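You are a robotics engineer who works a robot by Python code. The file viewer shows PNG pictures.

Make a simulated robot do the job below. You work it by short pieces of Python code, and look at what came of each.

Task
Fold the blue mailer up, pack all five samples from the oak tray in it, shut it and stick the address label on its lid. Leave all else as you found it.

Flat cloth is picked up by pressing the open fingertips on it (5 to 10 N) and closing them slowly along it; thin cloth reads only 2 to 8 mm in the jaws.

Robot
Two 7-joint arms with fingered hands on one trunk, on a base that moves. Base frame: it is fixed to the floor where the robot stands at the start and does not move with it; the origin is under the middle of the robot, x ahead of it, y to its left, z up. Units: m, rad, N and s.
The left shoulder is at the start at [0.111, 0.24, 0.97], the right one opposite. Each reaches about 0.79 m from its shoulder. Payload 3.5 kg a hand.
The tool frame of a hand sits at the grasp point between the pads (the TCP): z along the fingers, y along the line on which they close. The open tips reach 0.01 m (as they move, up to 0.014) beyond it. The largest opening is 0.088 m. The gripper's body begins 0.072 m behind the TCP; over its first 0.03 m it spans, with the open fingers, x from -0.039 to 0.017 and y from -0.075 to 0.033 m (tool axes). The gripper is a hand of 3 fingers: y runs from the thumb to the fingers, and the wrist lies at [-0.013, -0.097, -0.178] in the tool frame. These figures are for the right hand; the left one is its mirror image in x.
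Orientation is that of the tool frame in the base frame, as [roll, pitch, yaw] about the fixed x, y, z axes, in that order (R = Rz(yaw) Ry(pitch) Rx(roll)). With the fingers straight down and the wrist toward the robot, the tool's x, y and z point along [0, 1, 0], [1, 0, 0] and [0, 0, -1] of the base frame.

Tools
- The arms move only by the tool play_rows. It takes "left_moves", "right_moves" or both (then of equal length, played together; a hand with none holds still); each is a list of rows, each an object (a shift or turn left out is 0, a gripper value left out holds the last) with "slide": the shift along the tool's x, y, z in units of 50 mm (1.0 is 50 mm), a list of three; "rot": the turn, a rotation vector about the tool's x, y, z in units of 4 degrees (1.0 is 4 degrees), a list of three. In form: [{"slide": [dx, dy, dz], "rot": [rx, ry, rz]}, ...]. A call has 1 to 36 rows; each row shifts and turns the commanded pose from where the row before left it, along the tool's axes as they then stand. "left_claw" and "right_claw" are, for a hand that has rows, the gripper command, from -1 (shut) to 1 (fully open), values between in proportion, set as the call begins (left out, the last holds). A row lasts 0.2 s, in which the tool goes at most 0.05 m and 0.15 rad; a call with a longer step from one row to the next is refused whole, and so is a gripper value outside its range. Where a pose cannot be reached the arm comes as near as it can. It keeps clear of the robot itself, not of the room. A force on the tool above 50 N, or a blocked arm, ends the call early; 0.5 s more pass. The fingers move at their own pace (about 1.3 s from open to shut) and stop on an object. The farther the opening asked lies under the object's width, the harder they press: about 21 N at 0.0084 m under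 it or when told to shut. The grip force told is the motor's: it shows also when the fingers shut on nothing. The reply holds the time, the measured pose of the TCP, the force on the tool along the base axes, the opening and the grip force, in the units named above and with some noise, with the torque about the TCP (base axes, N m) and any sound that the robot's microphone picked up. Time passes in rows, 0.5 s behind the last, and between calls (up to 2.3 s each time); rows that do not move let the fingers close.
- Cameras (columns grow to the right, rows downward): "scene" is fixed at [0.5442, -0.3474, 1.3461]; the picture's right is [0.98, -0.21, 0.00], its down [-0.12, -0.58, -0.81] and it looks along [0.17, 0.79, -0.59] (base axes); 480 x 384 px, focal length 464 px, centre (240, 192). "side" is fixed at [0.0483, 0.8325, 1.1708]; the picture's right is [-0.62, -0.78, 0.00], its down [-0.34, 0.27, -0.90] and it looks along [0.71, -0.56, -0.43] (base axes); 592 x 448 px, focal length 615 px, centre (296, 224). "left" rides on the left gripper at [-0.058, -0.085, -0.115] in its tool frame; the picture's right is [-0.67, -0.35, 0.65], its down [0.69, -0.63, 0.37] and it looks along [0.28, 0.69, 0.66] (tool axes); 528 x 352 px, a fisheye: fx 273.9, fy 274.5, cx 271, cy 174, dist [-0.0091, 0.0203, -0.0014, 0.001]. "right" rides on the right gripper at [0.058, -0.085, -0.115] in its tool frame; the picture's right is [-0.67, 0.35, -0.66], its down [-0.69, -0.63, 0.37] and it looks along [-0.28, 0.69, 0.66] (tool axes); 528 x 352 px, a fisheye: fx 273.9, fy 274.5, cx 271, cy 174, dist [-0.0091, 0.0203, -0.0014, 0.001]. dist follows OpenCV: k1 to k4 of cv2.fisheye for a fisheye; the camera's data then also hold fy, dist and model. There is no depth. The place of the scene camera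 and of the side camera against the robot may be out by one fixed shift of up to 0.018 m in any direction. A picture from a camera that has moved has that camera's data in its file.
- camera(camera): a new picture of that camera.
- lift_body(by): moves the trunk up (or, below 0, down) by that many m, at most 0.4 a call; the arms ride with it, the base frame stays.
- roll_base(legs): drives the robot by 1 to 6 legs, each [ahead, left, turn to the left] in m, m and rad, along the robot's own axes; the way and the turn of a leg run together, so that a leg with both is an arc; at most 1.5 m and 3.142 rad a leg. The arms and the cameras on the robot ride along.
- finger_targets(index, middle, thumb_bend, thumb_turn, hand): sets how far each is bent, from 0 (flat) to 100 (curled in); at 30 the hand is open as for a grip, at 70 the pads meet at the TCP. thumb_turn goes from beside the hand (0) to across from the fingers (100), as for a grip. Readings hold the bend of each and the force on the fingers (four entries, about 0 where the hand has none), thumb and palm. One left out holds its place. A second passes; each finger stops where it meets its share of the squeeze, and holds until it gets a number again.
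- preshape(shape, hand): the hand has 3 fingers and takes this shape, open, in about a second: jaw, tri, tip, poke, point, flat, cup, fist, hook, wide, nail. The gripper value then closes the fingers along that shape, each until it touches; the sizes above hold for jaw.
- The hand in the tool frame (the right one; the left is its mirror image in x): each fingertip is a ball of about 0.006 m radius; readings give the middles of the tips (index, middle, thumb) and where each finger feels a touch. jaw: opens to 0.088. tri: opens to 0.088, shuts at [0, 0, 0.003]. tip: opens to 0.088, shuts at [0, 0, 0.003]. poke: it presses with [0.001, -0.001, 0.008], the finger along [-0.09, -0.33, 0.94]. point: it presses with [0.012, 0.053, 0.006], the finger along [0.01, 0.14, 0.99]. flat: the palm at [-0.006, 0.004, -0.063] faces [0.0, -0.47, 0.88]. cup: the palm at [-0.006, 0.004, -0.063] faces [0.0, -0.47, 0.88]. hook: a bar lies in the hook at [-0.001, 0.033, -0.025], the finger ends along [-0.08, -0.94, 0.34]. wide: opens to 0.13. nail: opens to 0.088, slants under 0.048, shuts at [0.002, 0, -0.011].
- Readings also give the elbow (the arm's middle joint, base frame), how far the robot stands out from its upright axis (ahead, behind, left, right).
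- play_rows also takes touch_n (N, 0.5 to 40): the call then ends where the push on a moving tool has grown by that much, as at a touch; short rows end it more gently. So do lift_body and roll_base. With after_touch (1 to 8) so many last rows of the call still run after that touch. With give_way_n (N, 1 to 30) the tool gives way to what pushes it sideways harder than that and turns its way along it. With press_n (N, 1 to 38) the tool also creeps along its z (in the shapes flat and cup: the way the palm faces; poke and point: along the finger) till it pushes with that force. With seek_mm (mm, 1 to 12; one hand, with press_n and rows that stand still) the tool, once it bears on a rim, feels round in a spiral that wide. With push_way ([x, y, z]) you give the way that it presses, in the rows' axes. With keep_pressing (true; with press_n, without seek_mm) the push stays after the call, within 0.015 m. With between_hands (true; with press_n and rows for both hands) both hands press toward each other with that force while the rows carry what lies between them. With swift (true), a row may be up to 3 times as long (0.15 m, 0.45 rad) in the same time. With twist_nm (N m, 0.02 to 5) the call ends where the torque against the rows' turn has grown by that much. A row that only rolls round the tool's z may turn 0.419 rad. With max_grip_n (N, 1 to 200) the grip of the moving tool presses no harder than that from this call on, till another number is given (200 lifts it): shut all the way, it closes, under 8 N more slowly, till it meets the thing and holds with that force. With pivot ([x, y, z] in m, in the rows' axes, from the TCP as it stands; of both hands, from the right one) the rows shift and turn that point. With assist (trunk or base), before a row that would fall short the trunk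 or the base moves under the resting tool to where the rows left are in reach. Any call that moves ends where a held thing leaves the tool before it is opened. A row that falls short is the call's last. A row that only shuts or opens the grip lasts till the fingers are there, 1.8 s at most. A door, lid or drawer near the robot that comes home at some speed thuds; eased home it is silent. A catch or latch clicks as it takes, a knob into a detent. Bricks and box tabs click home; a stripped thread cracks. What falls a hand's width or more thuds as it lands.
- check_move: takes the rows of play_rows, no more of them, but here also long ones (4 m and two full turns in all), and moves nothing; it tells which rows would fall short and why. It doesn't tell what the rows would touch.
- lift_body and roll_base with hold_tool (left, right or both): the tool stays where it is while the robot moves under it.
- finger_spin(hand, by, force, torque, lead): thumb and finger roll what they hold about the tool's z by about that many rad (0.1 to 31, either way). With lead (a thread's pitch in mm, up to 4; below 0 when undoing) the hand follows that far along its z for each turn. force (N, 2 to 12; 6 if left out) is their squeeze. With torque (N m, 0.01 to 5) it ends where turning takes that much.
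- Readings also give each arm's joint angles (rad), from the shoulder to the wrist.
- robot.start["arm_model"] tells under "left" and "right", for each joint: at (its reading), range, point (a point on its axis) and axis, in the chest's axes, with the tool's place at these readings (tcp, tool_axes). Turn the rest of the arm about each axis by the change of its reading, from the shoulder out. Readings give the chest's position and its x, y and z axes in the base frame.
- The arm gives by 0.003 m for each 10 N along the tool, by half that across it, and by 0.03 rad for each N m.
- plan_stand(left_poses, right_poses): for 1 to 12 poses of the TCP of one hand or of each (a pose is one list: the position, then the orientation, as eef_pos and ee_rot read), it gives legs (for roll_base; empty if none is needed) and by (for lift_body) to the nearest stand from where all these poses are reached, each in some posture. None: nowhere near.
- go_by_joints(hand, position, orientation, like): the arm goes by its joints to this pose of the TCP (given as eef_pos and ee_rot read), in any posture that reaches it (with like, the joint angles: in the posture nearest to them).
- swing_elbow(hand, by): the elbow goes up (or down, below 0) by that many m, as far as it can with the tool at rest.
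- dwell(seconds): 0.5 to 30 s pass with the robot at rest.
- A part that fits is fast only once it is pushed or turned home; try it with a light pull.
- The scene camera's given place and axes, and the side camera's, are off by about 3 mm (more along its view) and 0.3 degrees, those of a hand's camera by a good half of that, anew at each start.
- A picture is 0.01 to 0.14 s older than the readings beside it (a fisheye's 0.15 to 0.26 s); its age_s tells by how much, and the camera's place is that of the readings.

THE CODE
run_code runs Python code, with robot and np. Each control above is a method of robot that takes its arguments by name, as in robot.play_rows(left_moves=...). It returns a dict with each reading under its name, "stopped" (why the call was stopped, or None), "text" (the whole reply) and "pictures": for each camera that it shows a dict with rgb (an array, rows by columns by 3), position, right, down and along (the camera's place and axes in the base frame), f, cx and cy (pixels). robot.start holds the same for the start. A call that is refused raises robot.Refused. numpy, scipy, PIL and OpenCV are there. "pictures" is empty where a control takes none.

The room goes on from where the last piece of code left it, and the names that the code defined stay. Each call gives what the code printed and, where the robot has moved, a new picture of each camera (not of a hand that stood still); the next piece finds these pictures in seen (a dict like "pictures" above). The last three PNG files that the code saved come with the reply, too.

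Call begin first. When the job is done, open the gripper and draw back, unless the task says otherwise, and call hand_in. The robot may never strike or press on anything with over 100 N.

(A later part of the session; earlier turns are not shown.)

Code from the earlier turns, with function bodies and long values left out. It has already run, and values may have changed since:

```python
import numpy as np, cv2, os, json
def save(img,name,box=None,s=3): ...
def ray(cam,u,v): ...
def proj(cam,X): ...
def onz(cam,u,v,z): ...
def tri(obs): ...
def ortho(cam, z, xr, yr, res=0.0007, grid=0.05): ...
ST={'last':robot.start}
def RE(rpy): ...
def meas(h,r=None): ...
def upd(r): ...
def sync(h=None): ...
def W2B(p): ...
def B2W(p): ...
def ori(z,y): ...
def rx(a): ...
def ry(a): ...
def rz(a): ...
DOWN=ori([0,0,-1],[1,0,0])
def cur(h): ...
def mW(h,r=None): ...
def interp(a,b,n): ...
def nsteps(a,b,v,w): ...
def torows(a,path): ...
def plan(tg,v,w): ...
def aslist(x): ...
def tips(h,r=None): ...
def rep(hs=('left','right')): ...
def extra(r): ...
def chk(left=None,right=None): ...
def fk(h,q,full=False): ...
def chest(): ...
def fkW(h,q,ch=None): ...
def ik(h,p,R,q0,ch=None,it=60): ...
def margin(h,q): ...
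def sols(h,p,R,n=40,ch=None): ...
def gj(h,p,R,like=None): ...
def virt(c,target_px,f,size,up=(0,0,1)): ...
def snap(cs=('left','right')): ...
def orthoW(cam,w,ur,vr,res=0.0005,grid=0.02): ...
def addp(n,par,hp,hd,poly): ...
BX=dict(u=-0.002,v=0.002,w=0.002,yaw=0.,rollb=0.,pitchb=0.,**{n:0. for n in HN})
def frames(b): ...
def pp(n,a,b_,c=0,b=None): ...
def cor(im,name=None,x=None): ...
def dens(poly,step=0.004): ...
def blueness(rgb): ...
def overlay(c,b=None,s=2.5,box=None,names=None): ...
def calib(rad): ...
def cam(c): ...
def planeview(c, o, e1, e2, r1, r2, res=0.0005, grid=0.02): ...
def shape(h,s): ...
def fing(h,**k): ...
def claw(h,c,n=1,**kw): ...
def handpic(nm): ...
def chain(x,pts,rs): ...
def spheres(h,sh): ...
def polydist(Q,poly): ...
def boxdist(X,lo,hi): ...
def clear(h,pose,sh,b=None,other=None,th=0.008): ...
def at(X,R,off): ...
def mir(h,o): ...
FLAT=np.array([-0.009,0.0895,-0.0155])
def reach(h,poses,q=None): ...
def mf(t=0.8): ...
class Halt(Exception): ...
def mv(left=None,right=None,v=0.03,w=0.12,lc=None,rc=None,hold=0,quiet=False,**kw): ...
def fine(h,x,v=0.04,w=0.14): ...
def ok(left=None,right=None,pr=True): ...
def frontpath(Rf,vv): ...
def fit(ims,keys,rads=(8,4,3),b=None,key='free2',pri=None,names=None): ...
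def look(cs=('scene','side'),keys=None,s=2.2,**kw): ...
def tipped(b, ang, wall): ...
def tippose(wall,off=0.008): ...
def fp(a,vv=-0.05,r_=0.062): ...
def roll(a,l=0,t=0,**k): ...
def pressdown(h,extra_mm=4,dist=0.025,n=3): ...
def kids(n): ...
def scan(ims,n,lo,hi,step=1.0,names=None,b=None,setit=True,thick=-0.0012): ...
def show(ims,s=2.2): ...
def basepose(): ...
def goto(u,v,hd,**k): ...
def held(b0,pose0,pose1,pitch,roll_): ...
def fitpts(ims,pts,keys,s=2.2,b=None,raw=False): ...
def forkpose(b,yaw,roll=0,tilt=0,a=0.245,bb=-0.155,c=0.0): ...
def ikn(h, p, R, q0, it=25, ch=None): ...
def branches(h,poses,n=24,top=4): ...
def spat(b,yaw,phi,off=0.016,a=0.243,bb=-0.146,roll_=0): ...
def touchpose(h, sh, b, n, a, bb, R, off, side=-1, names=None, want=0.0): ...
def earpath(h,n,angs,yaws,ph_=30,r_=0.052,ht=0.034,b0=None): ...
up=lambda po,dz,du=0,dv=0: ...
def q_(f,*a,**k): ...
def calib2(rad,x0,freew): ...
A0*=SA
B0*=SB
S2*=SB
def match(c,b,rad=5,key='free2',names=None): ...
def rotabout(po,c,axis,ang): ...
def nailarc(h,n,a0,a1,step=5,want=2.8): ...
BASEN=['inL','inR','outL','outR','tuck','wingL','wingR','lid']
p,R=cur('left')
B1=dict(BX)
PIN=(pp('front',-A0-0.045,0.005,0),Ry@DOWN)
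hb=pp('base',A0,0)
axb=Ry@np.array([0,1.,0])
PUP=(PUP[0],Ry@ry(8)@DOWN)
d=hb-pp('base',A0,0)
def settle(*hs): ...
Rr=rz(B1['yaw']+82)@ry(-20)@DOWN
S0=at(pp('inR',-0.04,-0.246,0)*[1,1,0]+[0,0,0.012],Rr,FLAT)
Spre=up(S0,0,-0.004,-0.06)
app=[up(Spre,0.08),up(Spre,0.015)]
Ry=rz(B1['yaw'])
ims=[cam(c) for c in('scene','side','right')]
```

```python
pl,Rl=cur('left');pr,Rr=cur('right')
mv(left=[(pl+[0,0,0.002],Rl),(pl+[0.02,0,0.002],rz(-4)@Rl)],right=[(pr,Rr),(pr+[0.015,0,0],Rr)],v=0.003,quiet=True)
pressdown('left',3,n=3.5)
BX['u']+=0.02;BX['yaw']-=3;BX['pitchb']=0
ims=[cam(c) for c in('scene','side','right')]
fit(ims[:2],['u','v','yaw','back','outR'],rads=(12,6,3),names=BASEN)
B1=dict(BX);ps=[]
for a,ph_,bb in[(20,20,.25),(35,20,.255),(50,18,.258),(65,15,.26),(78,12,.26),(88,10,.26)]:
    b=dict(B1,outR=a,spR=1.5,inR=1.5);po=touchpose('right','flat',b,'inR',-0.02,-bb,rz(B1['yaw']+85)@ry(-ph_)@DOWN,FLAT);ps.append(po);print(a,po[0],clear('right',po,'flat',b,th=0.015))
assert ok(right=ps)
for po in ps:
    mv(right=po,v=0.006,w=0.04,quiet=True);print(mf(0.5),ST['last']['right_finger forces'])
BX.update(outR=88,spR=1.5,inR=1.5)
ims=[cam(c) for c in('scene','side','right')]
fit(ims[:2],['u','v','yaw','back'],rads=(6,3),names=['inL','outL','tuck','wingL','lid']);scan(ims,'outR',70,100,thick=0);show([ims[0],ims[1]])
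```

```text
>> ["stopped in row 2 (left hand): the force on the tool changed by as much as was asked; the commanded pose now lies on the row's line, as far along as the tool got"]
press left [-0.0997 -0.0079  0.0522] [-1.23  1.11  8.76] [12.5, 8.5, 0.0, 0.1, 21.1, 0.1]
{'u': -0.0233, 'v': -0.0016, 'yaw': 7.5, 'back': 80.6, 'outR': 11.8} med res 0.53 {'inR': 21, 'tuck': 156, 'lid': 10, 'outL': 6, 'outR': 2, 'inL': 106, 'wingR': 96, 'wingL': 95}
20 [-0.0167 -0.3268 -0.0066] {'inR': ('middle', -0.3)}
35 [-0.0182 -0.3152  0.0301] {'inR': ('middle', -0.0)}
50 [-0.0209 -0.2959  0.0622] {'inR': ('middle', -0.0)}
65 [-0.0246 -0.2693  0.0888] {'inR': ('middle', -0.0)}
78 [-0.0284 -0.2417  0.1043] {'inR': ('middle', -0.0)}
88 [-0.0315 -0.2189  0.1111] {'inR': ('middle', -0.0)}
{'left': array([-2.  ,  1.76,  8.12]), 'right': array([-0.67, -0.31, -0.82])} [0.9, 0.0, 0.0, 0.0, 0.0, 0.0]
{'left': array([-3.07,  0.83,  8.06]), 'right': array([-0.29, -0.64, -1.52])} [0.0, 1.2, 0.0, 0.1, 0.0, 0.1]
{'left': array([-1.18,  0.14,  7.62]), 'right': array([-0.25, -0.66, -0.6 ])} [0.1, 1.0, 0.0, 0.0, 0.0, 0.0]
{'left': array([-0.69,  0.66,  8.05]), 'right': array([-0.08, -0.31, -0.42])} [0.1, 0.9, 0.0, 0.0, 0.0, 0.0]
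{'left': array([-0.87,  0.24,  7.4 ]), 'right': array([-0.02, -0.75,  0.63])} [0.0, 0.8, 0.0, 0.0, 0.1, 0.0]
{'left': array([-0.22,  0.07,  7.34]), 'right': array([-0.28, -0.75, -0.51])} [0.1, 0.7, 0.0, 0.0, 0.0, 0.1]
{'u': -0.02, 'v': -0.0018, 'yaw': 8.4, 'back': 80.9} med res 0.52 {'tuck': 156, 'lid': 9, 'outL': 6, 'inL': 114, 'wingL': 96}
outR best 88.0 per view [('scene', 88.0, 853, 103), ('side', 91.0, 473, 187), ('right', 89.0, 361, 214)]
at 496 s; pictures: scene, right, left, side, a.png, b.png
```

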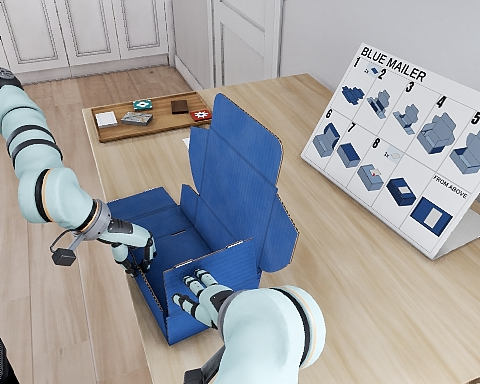

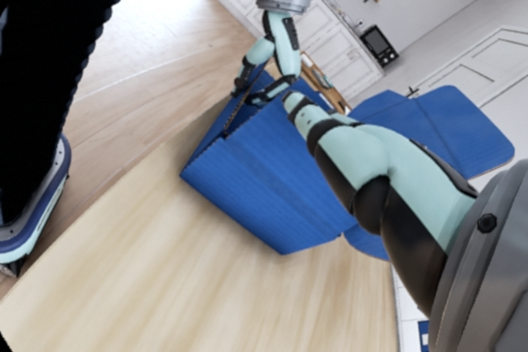

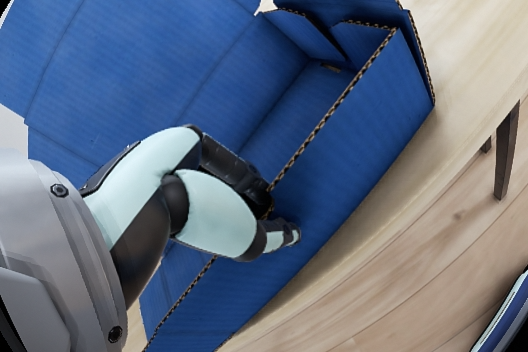

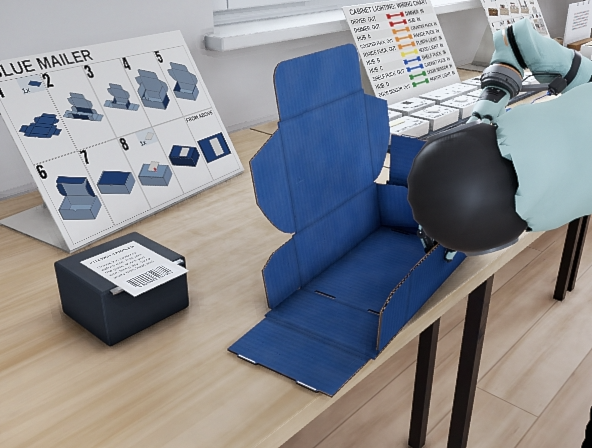

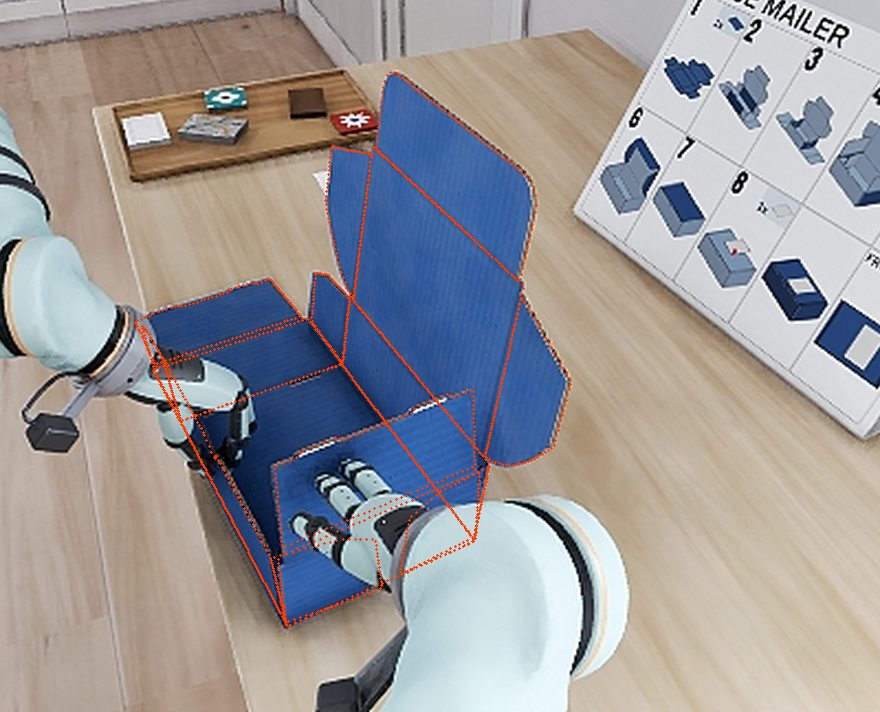

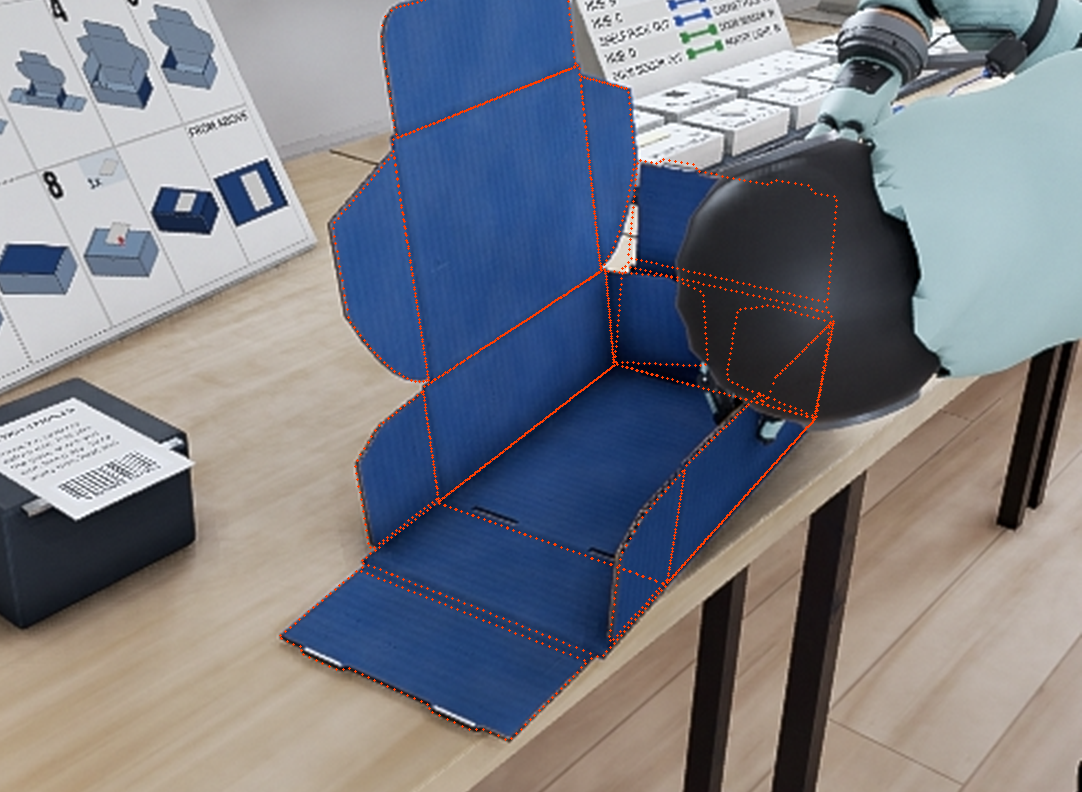

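```python
B1=dict(BX)
def inpose(th,ph_,a=-0.03,bb=0.262,out=91,h='right',yaw=88):
    k,s=('R',-1) if h=='right' else ('L',1)
    b=dict(B1,**{'out'+k:out,'sp'+k:th/2,'in'+k:th/2});po=touchpose(h,'flat',b,'in'+k,a,s*bb,rz(B1['yaw']-s*yaw)@ry(-ph_)@DOWN,mir(h,FLAT));return po,b
for th,ph_ in[(5,10),(15,8),(25,6),(35,4),(45,2)]:
    po,b=inpose(th,ph_);mv(right=po,v=0.004,w=0.04,quiet=True);print(th,clear('right',po,'flat',b,th=0.015),mf(0.5),ST['last']['right_finger forces'])
BX.update(b)
ims=[cam(c) for c in('scene','side','left')]
fit(ims[:2],['u','v','yaw','back'],rads=(6,3),names=['inL','outL','tuck','wingL','lid']);show([ims[0],ims[2]]);save(ims[2]['rgb'],'c.png',(220,0,480,170),4)
```

```text
5 {'inR': ('middle', -0.0)} {'left': array([-0.69,  0.34,  8.08]), 'right': array([ 0.19, -0.56, -0.06])} [0.0, 0.8, 0.0, 0.0, 0.0, 0.0]
15 {'inR': ('middle', -0.0)} {'left': array([0.18, 0.01, 7.88]), 'right': array([ 0.09, -0.86,  0.6 ])} [0.1, 0.9, 0.0, 0.1, 0.0, 0.0]
25 {'inR': ('middle', -0.0)} {'left': array([-0.2 ,  0.4 ,  7.24]), 'right': array([ 0.41, -1.29,  0.42])} [0.1, 1.4, 0.0, 0.0, 0.0, 0.1]
35 {'inR': ('middle', -0.0)} {'left': array([-1.13,  0.86,  6.96]), 'right': array([ 0.1 , -1.55,  0.66])} [0.1, 1.3, 0.0, 0.1, 0.0, 0.0]
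45 {'inR': ('middle', -0.0)} {'left': array([-1.73,  2.22,  6.22]), 'right': array([-0.06, -1.64,  0.68])} [0.0, 1.5, 0.0, 0.0, 0.0, 0.0]
{'u': -0.0202, 'v': -0.0023, 'yaw': 8.4, 'back': 80.9} med res 0.54 {'tuck': 156, 'lid': 9, 'outL': 6, 'inL': 107, 'wingL': 96}
at 503 s; pictures: scene, right, side, a.png, b.png, c.png
```

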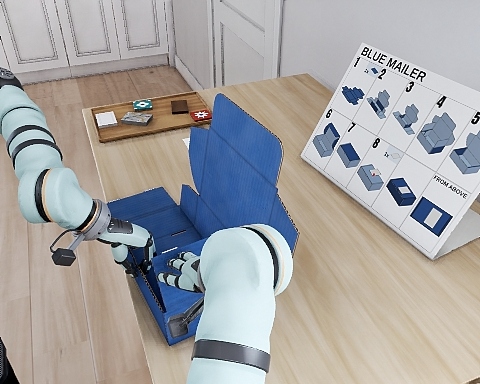

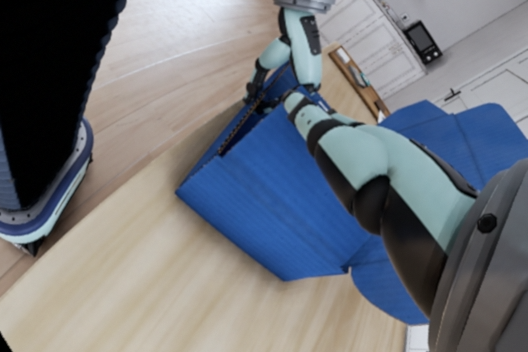

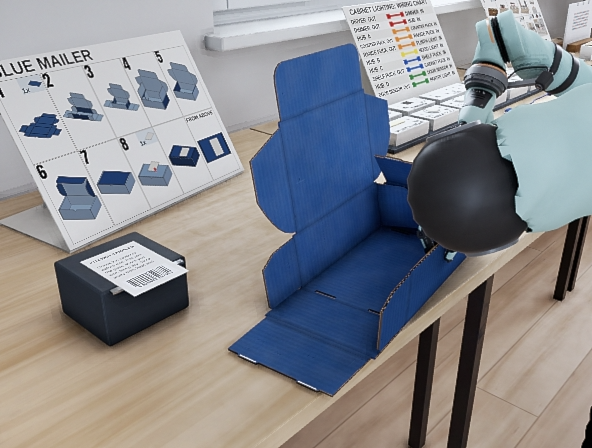

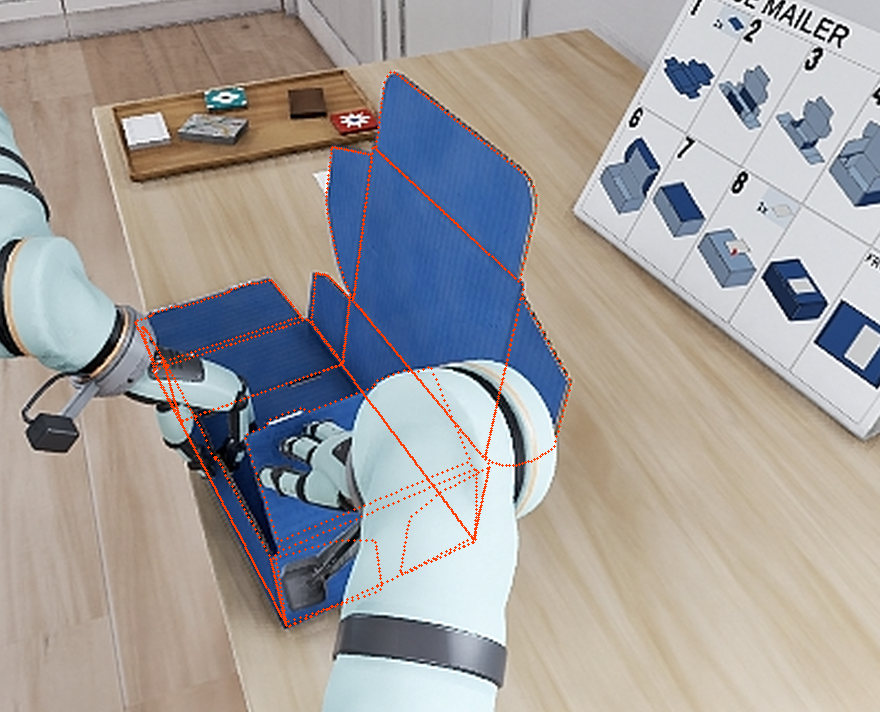

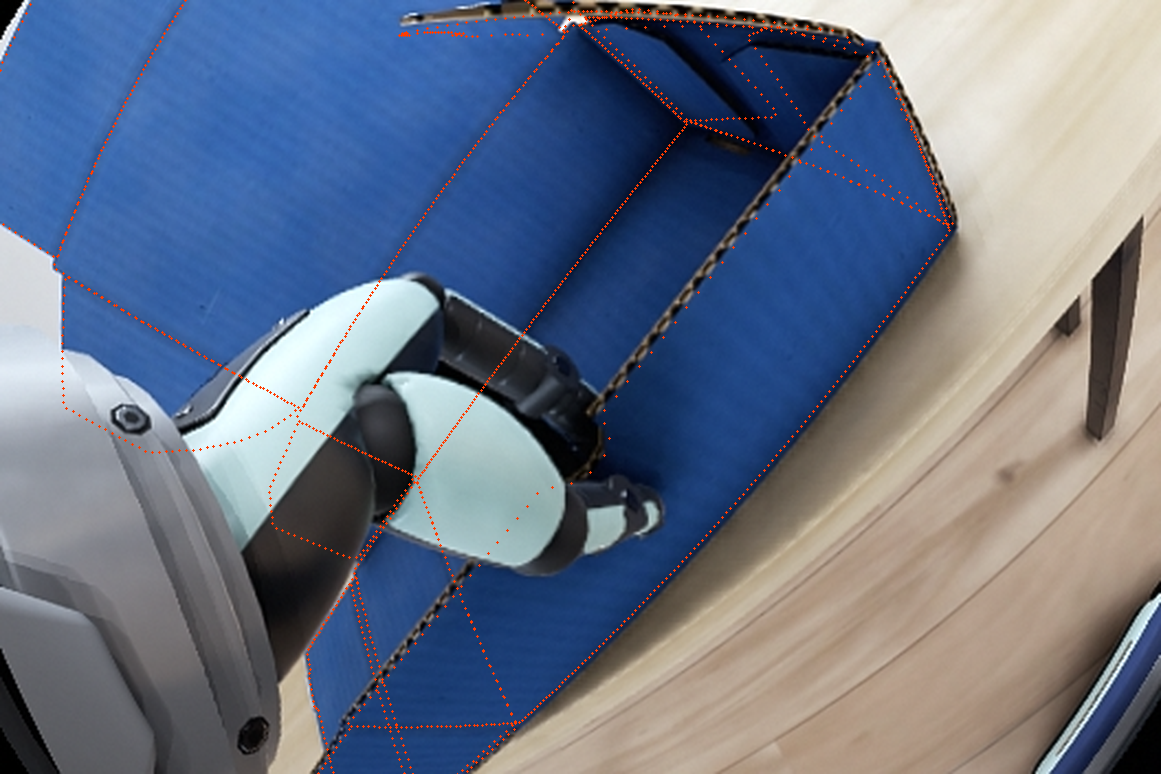

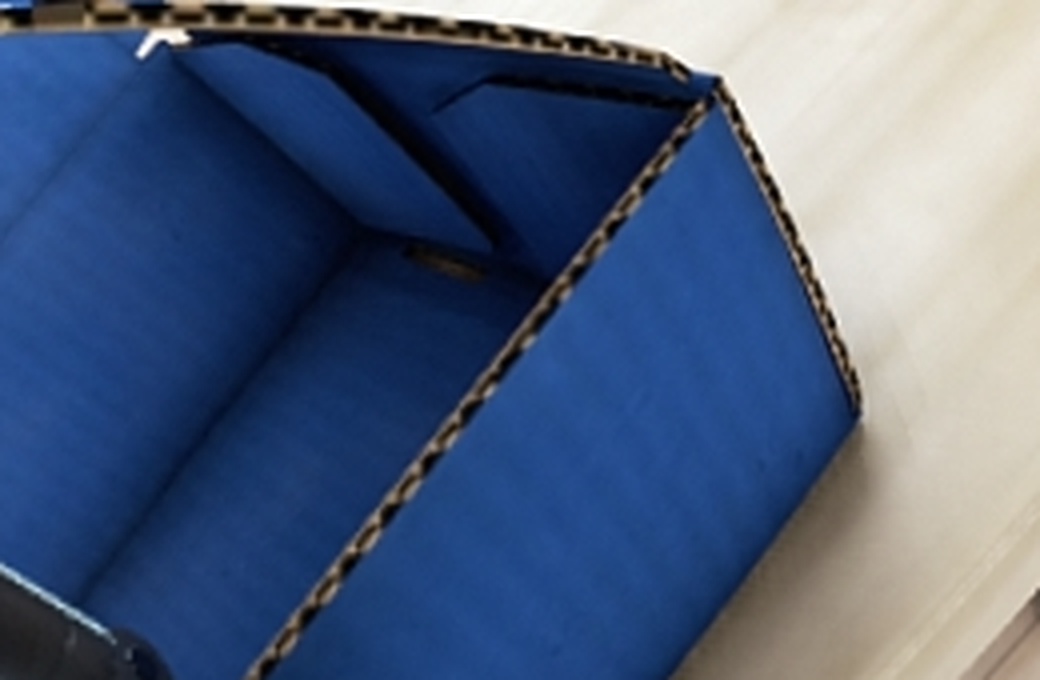

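```python
for th,ph_ in[(57,0),(70,-3),(82,-6),(95,-10),(108,-14)]:
    po,b=inpose(th,ph_,a=-0.02,bb=0.258);cl=clear('right',po,'flat',b,th=0.015,other=(cur('left'),-0.9));mv(right=po,v=0.004,w=0.04,quiet=True);print(th,cl,mf(0.5),ST['last']['right_finger forces'])
BX.update(b)
ims=[cam(c) for c in('scene','side','left','right')]
fit(ims[:2],['u','v','yaw','back'],rads=(6,3),names=['inL','outL','tuck','wingL','lid']);show([ims[3],ims[2]]);save(ims[2]['rgb'],'c.png',(220,0,480,170),4)
```

```text
57 {'inR': ('middle', -0.0)} {'left': array([-0.65,  2.54,  5.82]), 'right': array([-1.4 , -1.11,  1.01])} [0.0, 1.8, 0.0, 0.1, 0.0, 0.1]
70 {'inR': ('middle', -0.0)} {'left': array([-0.28,  2.6 ,  5.88]), 'right': array([-0.58, -0.34,  2.13])} [0.1, 2.0, 0.0, 0.1, 0.0, 0.0]
82 {'inR': ('middle', -0.0)} {'left': array([-0.21,  1.88,  5.8 ]), 'right': array([-0.36,  0.47,  2.12])} [0.1, 1.7, 0.0, 0.1, 0.1, 0.0]
95 {'inR': ('middle', -0.0)} {'left': array([-0.5 ,  2.33,  5.98]), 'right': array([-0.24, -0.78,  2.38])} [0.0, 2.1, 0.0, 0.0, 0.0, 0.0]
108 {'inR': ('middle', -0.0)} {'left': array([-0.07,  1.34,  5.06]), 'right': array([-0.73, -0.26,  2.04])} [0.0, 2.0, 0.0, 0.0, 0.1, 0.0]
{'u': -0.0202, 'v': -0.0019, 'yaw': 8.4, 'back': 82.0} med res 0.51 {'tuck': 156, 'lid': 9, 'outL': 6, 'inL': 109, 'wingL': 94}
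at 511 s; pictures: scene, right, side, a.png, b.png, c.png
```

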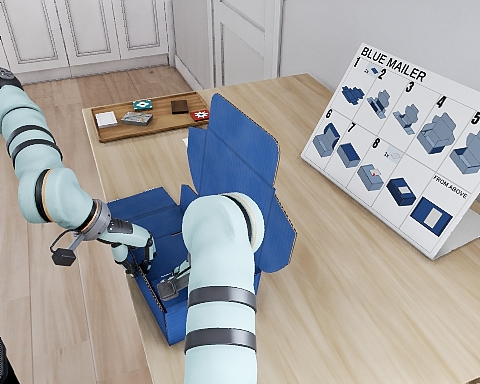

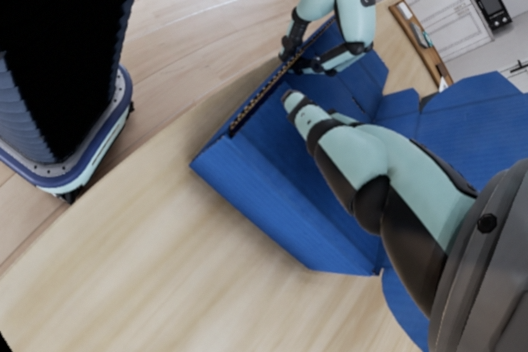

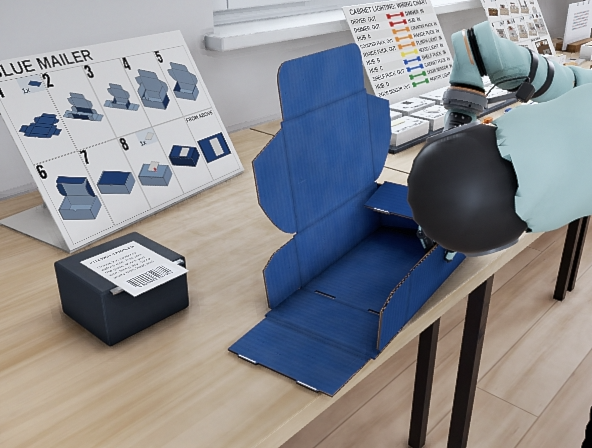

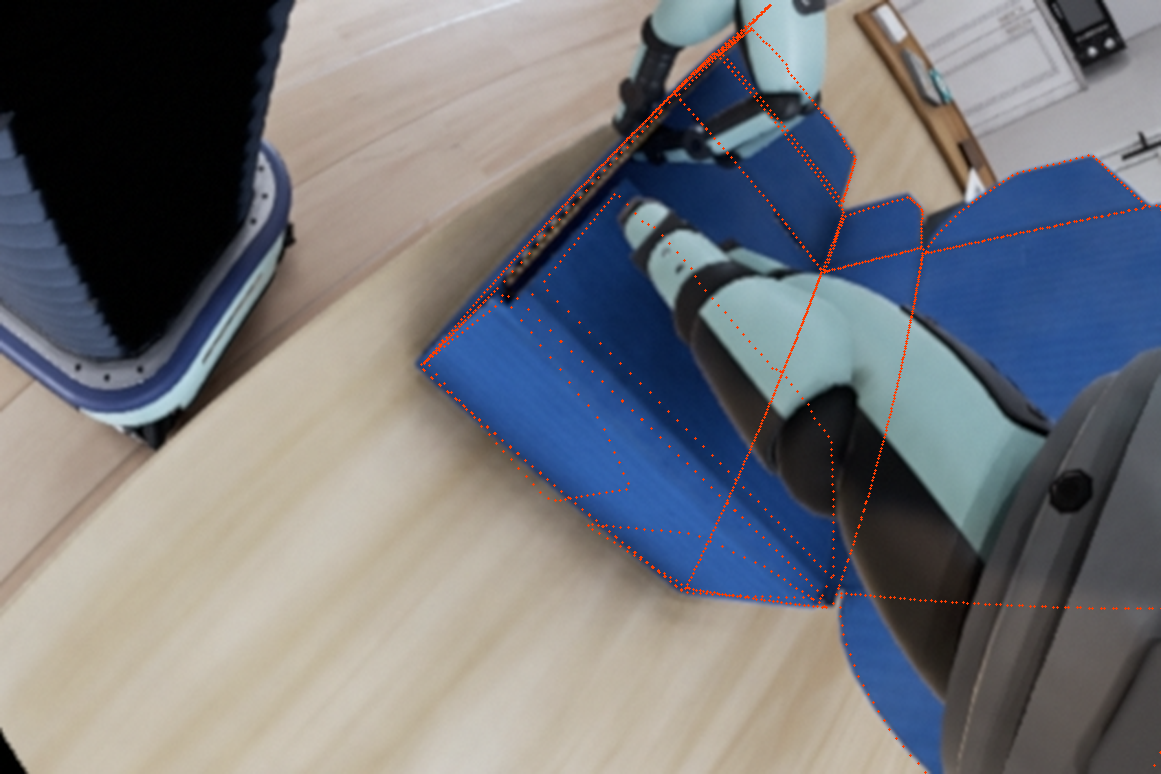

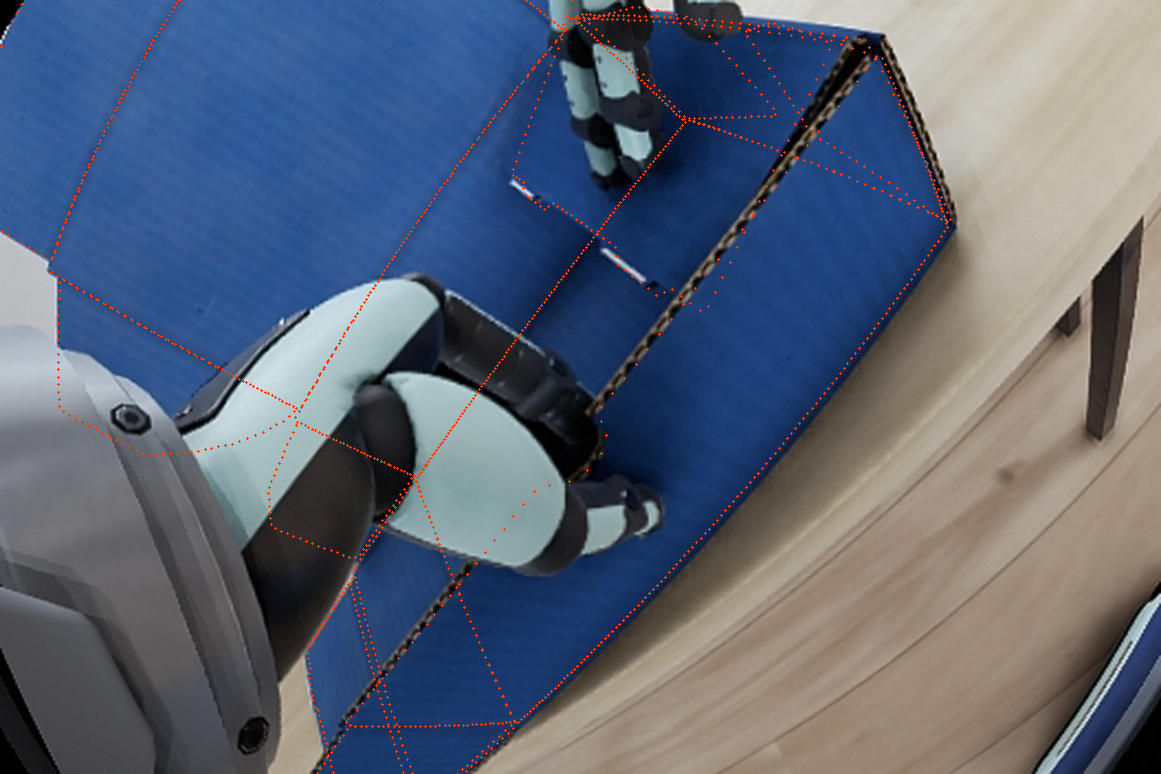

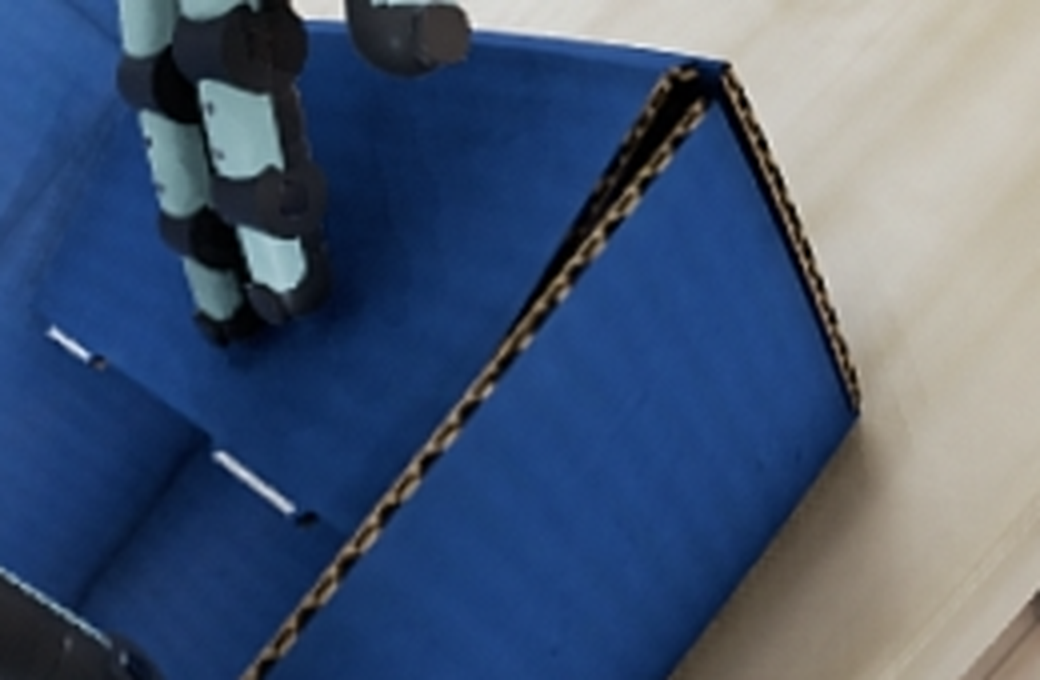

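```python
def ft(h,i=1): return np.array(ST['last'][h+'_fingertips'][i])
def toB(X,b=None):
    R,t=frames(b or BX)['base'];return (np.asarray(X)-t)@R
def st(h,tag=''):
    f=mf(0.5);print(tag,'tips(box)',np.round(toB(tips(h))*1000).tolist(),'F',f[h],'ff',ST['last'][h+'_finger forces'],'bend',ST['last'][h+'_bend'])
h='right';X0=cur(h)[0]+cur(h)[1]@ft(h)
fing(h,thumb_bend=0);st(h);fing(h,thumb_turn=100);st(h)
R=cur(h)[1]
mv(right=up(cur(h),0.002,0,0.004),v=0.002,quiet=True)
fing(h,index=7,middle=7);st(h)
mv(right=at(X0+[0,0.004,0.002],R,ft(h)),v=0.003,quiet=True)
shape(h,'wide');st(h)
R=rz(B1['yaw']+90)@ry(-8)@DOWN
X1=pp('inR',-0.002,-0.255,-0.008)
ps=[at(X0+(X1-X0)*k/6,interp(cur(h),(X0,R),6)[k-1][1],ft(h)) for k in range(1,7)]
mv(right=ps,v=0.004,w=0.04,quiet=True);st(h)
```

```text
tips(box) [[-42.0, -66.0, 80.0], [-22.0, -60.0, 73.0], [-125.0, -161.0, 158.0]] F [-0.95  0.03  1.76] ff [0.0, 1.8, 0.1, 0.1, 0.0, 0.0] bend [0.0, 0.0, 23.0, 1.0]
 tips(box) [[-42.0, -66.0, 80.0], [-22.0, -60.0, 73.0], [-88.0, -205.0, 116.0]] F [-0.64 -0.21  1.74] ff [0.1, 1.8, 0.1, 0.1, 0.1, 0.1] bend [0.0, 0.0, 6.0, 59.0]
 tips(box) [[-41.0, -71.0, 78.0], [-23.0, -64.0, 73.0], [-39.0, -207.0, 101.0]] F [0.35 1.54 1.96] ff [0.1, 2.0, 0.0, 0.0, 0.0, 0.0] bend [7.0, 6.0, 9.0, 95.0]
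 tips(box) [[-35.0, -69.0, 80.0], [-21.0, -69.0, 80.0], [-35.0, -207.0, 116.0]] F [-0.3   0.74  1.2 ] ff [0.1, 1.4, 0.0, 0.0, 0.0, 0.1] bend [13.0, 16.0, 0.0, 100.0]
 tips(box) [[-19.0, -65.0, 77.0], [-4.0, -64.0, 76.0], [-13.0, -206.0, 57.0]] F [-0.39  0.5   0.95] ff [0.2, 1.3, 0.0, 0.2, 0.0, 0.1] bend [13.0, 15.0, 0.0, 100.0]
at 523 s; pictures: scene, right, side
```

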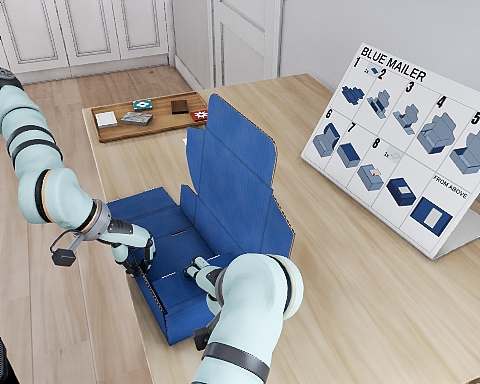

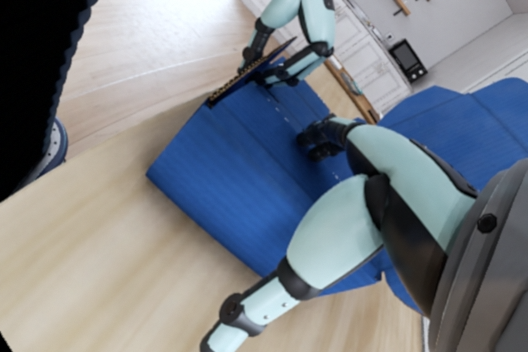

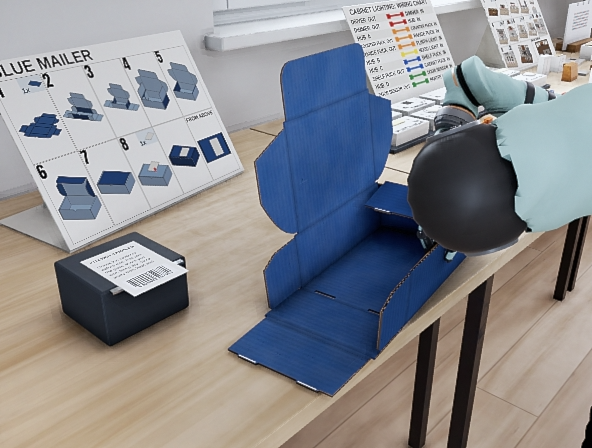

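```python
def tipmodel(op): return np.array([0,op/2+0.0058,np.interp(op,[0.088,0.13],[0.0032,-0.0115])]),np.array([0,-op/2-0.006,np.interp(op,[0.02,0.088,0.13],[0.003,0.001,-0.0128])])
def pinchpose(h,Xf,Xt):
    d=Xf-Xt;op=np.linalg.norm(d)-0.0118;f,t=tipmodel(op)
    ax=frames(BX)['base'][0][:,0];y=d/np.linalg.norm(d);z=np.cross(ax,y);z*=-np.sign(z[2])
    R=ori(z,y)@rx(-np.degrees(np.arctan2(f[2]-t[2],f[1]-t[1])));return (Xf-R@f,R),op
def rollpose(h,th,hth=0.046,rf=0.047,tgap=0.0,out=90.5,a=0.0,squeeze=0.0):
    k,s=('R',-1) if h=='right' else ('L',1);b=dict(BX,**{'out'+k:out,'sp'+k:th/2,'in'+k:th/2})
    Xf=pp('in'+k,a,s*(S2+rf),-0.0075+squeeze,b);Xt=pp('out'+k,a,s*(B0+hth),-0.0075-tgap+squeeze,b);return pinchpose(h,Xf,Xt),b
def step(h,po,op,full=0.13,**kw):
    c=float(np.clip(op/full*2-1,-1,1));a={h:po,('lc' if h=='left' else 'rc'):c};return mv(v=0.006,w=0.06,hold=1,quiet=True,**a,**kw)
h='right'
for tg in(0.068,0.058,0.048,0.038,0.028,0.018,0.009,0.001):
    (po,op),b=rollpose(h,106,hth=0.052,rf=0.05,tgap=tg);cl=clear(h,po,float(np.clip(op/0.088*2-1,-0.9,1)),b,th=0.006,other=(cur('left'),-0.9))
    step(h,po,op)
st(h,'op %.3f'%op);print(cl)
for th in(114,122,130,138,146,152):
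    (po,op),b=rollpose(h,th,hth=np.interp(th,[106,150],[0.052,0.042]),rf=0.049);cl=clear(h,po,float(np.clip(op/0.088*2-1,-0.9,1)),b,th=0.006)
    step(h,po,op);st(h,'th %d op %.3f'%(th,op))
print(cl);BX.update(b)
ims=[cam(c) for c in('left','right')];show(ims[1:]);save(ims[0]['rgb'],'c.png',(220,0,480,170),4)
```

```text
op 0.057 tips(box) [[-9.0, -66.0, 75.0], [6.0, -66.0, 76.0], [-2.0, -127.0, 52.0]] F [-0.14 -1.2   0.78] ff [0.6, 0.4, 0.1, 0.0, 1.0, 0.0] bend [46.0, 46.0, 44.0, 99.0]
{'feR': ('thumb', 2.4), 'outR': ('thumb', 0.8), 'spR': ('thumb', 4.0), 'inR': ('index', -0.7)}
th 114 op 0.052 tips(box) [[-8.0, -67.0, 68.0], [7.0, -68.0, 70.0], [-2.0, -127.0, 50.0]] F [0.17 0.19 1.86] ff [0.6, 0.9, 0.0, 0.0, 0.2, 0.1] bend [47.0, 47.0, 48.0, 100.0]
th 122 op 0.049 tips(box) [[-9.0, -69.0, 63.0], [6.0, -69.0, 64.0], [-3.0, -127.0, 50.0]] F [-0.05 -0.4   1.23] ff [0.7, 0.7, 0.0, 0.0, 0.4, 0.1] bend [49.0, 49.0, 48.0, 100.0]
th 130 op 0.045 tips(box) [[-8.0, -73.0, 56.0], [6.0, -72.0, 56.0], [-3.0, -129.0, 47.0]] F [-0.61 -0.41  1.64] ff [0.8, 0.6, 0.1, 0.1, 0.6, 0.0] bend [50.0, 50.0, 49.0, 100.0]
th 138 op 0.041 tips(box) [[-7.0, -77.0, 51.0], [7.0, -76.0, 51.0], [-2.0, -127.0, 45.0]] F [ 0.16 -0.62  1.26] ff [0.6, 0.7, 0.0, 0.1, 1.2, 0.0] bend [52.0, 52.0, 52.0, 100.0]
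th 146 op 0.036 tips(box) [[-7.0, -82.0, 45.0], [7.0, -82.0, 45.0], [-2.0, -128.0, 44.0]] F [0.05 0.64 1.54] ff [1.0, 0.5, 0.0, 0.0, 0.3, 0.0] bend [55.0, 54.0, 53.0, 100.0]
th 152 op 0.032 tips(box) [[-6.0, -84.0, 41.0], [7.0, -84.0, 40.0], [-2.0, -126.0, 43.0]] F [-0.28  0.11  1.34] ff [0.6, 1.0, 0.0, 0.1, 0.5, 0.0] bend [57.0, 57.0, 56.0, 100.0]
{'feR': ('thumb', 1.5), 'beR': ('thumb', 5.3), 'outR': ('thumb', -3.2), 'spR': ('thumb', -2.7), 'inR': ('index', -0.4)}
at 541 s; pictures: scene, right, side, a.png, c.png
```

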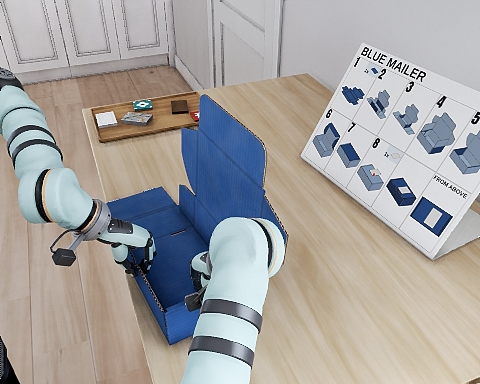

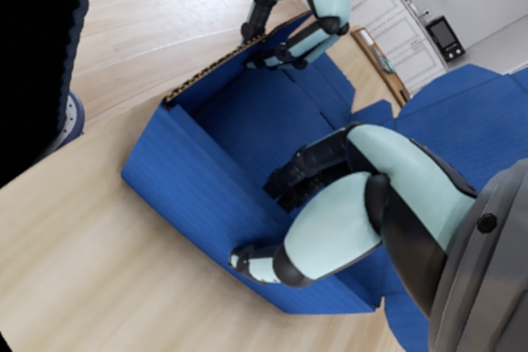

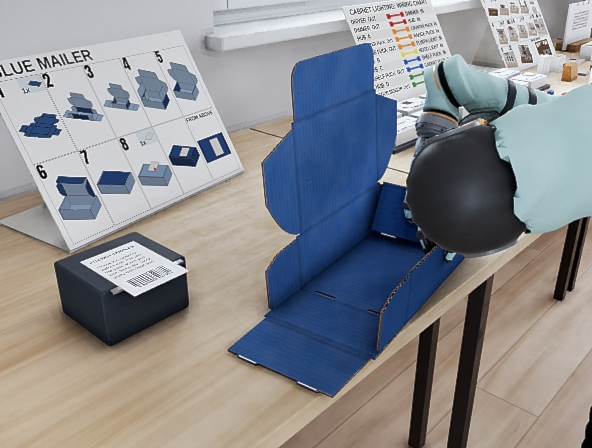

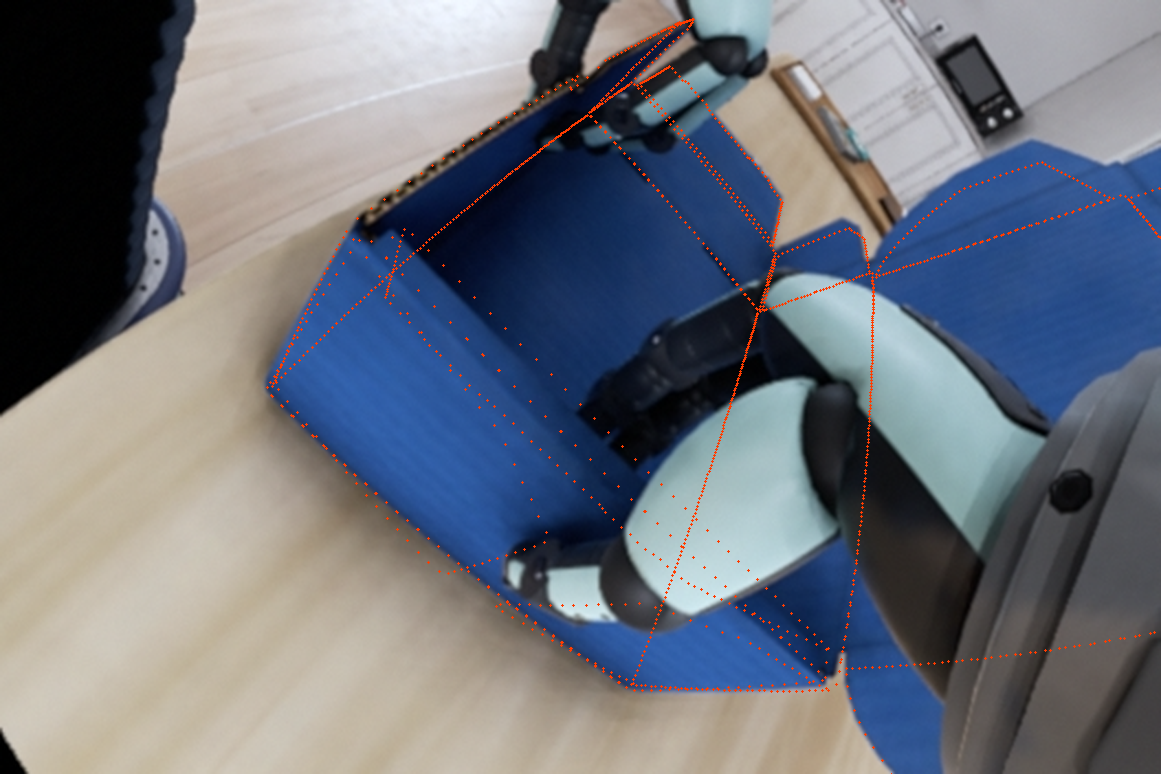

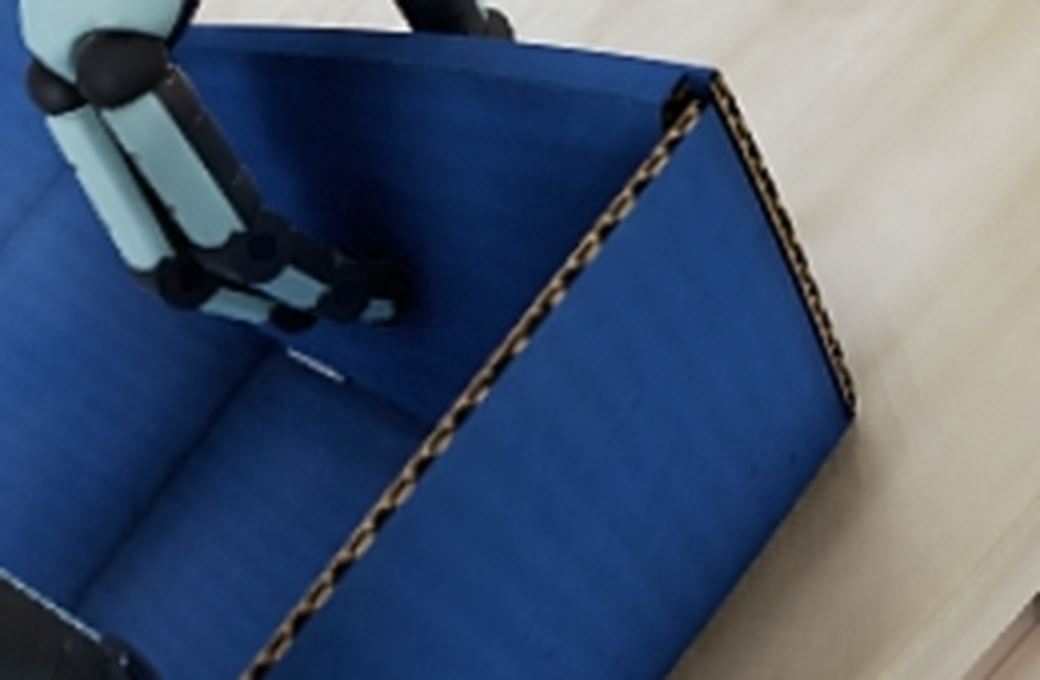

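```python
for th in(158,164,170,175,180):
    (po,op),b=rollpose(h,th,hth=0.039,rf=np.interp(th,[152,180],[0.049,0.042]))
    step(h,po,op);st(h,'th %d op %.3f'%(th,op))
BX.update(b)
ims=[cam(c) for c in('left','right')];save(ims[0]['rgb'],'c.png',(220,0,480,170),4)
```

```text
th 158 op 0.027 tips(box) [[-8.0, -89.0, 41.0], [6.0, -87.0, 41.0], [-3.0, -128.0, 42.0]] F [0.   1.35 0.93] ff [1.2, 0.3, 0.0, 0.0, 0.1, 0.0] bend [58.0, 58.0, 57.0, 100.0]
  >> ['stopped in row 2 (right hand): the held thing left the tool; the commanded pose is now the measured one']
Traceback (most recent call last):
  File "code70", line 4, in <module>
    step(h,po,op);st(h,'th %d op %.3f'%(th,op))
    ~~~~^^^^^^^^^
  File "code69", line 11, in step
    c=float(np.clip(op/full*2-1,-1,1));a={h:po,('lc' if h=='left' else 'rc'):c};return mv(v=0.006,w=0.06,hold=1,quiet=True,**a,**kw)
                                                                                       ~~^^^^^^^^^^^^^^^^^^^^^^^^^^^^^^^^^^^^^^^^^^^
  File "code19", line 21, in mv
    if 'touch_n' not in kw and 'twist_nm' not in kw: raise Halt(r['stopped'])
                                                     ^^^^^^^^^^^^^^^^^^^^^^^^
Halt: stopped in row 2 (right hand): the held thing left the tool; the commanded pose is now the measured one
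at 543 s; pictures: scene, right, side
```

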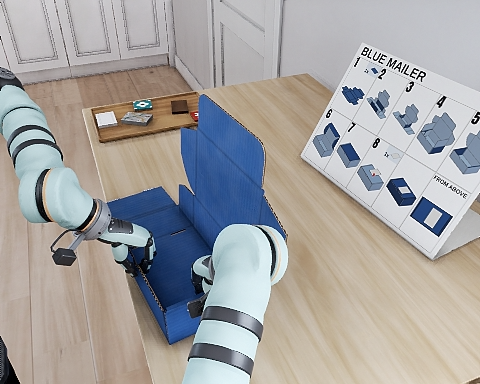

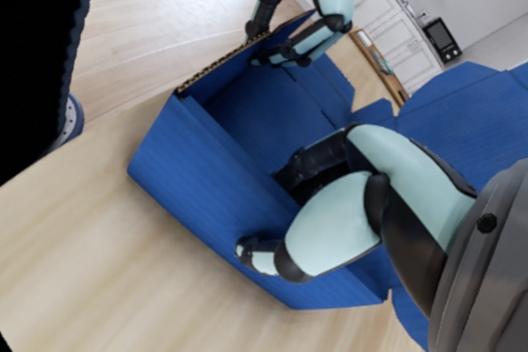

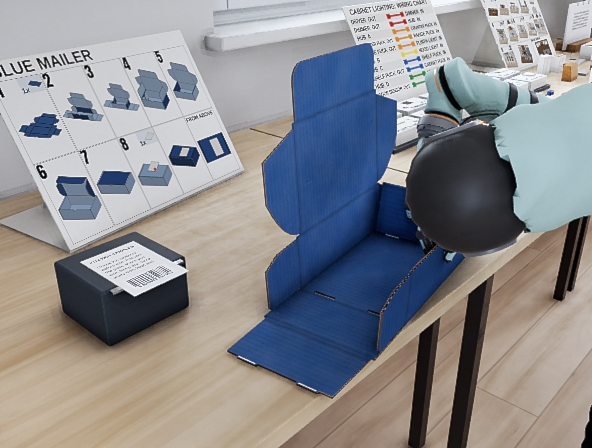

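```python
def step(h,po,op,full=0.13,**kw):
    c=float(np.clip(op/full*2-1,-1,1));a={h:po,('lc' if h=='left' else 'rc'):c}
    for k in range(3):
        try: return mv(v=0.006,w=0.06,hold=1,quiet=True,**a,**kw)
        except Halt as e:
            if 'held thing' not in str(e): raise
st(h)
for th in(166,171,176,180):
    (po,op),b=rollpose(h,th,hth=0.039,rf=np.interp(th,[152,180],[0.049,0.042]))
    step(h,po,op);st(h,'th %d op %.3f'%(th,op))
BX.update(b)
ims=[cam(c) for c in('left','right')];save(ims[0]['rgb'],'c.png',(220,0,480,170),4)
```

```text
tips(box) [[-9.0, -93.0, 40.0], [6.0, -93.0, 40.0], [-4.0, -124.0, 41.0]] F [ 0.72 -2.38  0.6 ] ff [1.4, 0.5, 0.0, 0.1, 3.2, 0.0] bend [63.0, 62.0, 60.0, 100.0]
th 166 op 0.021 tips(box) [[-6.0, -92.0, 38.0], [8.0, -93.0, 37.0], [-1.0, -127.0, 40.0]] F [-1.54  1.89  1.77] ff [1.0, 0.9, 0.0, 0.0, 0.0, 0.0] bend [60.0, 60.0, 60.0, 100.0]
th 171 op 0.017 tips(box) [[-6.0, -96.0, 37.0], [9.0, -96.0, 37.0], [-0.0, -125.0, 41.0]] F [-1.16  3.27  1.91] ff [3.8, 4.2, 0.0, 0.1, 4.3, 0.0] bend [61.0, 60.0, 61.0, 100.0]
th 176 op 0.013 tips(box) [[-6.0, -100.0, 37.0], [9.0, -98.0, 37.0], [-2.0, -127.0, 41.0]] F [-2.37  4.1   3.04] ff [9.4, 6.7, 0.1, 0.1, 11.5, 0.0] bend [63.0, 61.0, 62.0, 100.0]
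th 180 op 0.010 tips(box) [[-5.0, -98.0, 38.0], [9.0, -97.0, 38.0], [-2.0, -125.0, 43.0]] F [-3.99  4.44  3.42] ff [11.7, 8.2, 0.1, 0.0, 14.4, 0.0] bend [62.0, 62.0, 63.0, 100.0]
at 550 s; pictures: scene, right, side, c.png
```

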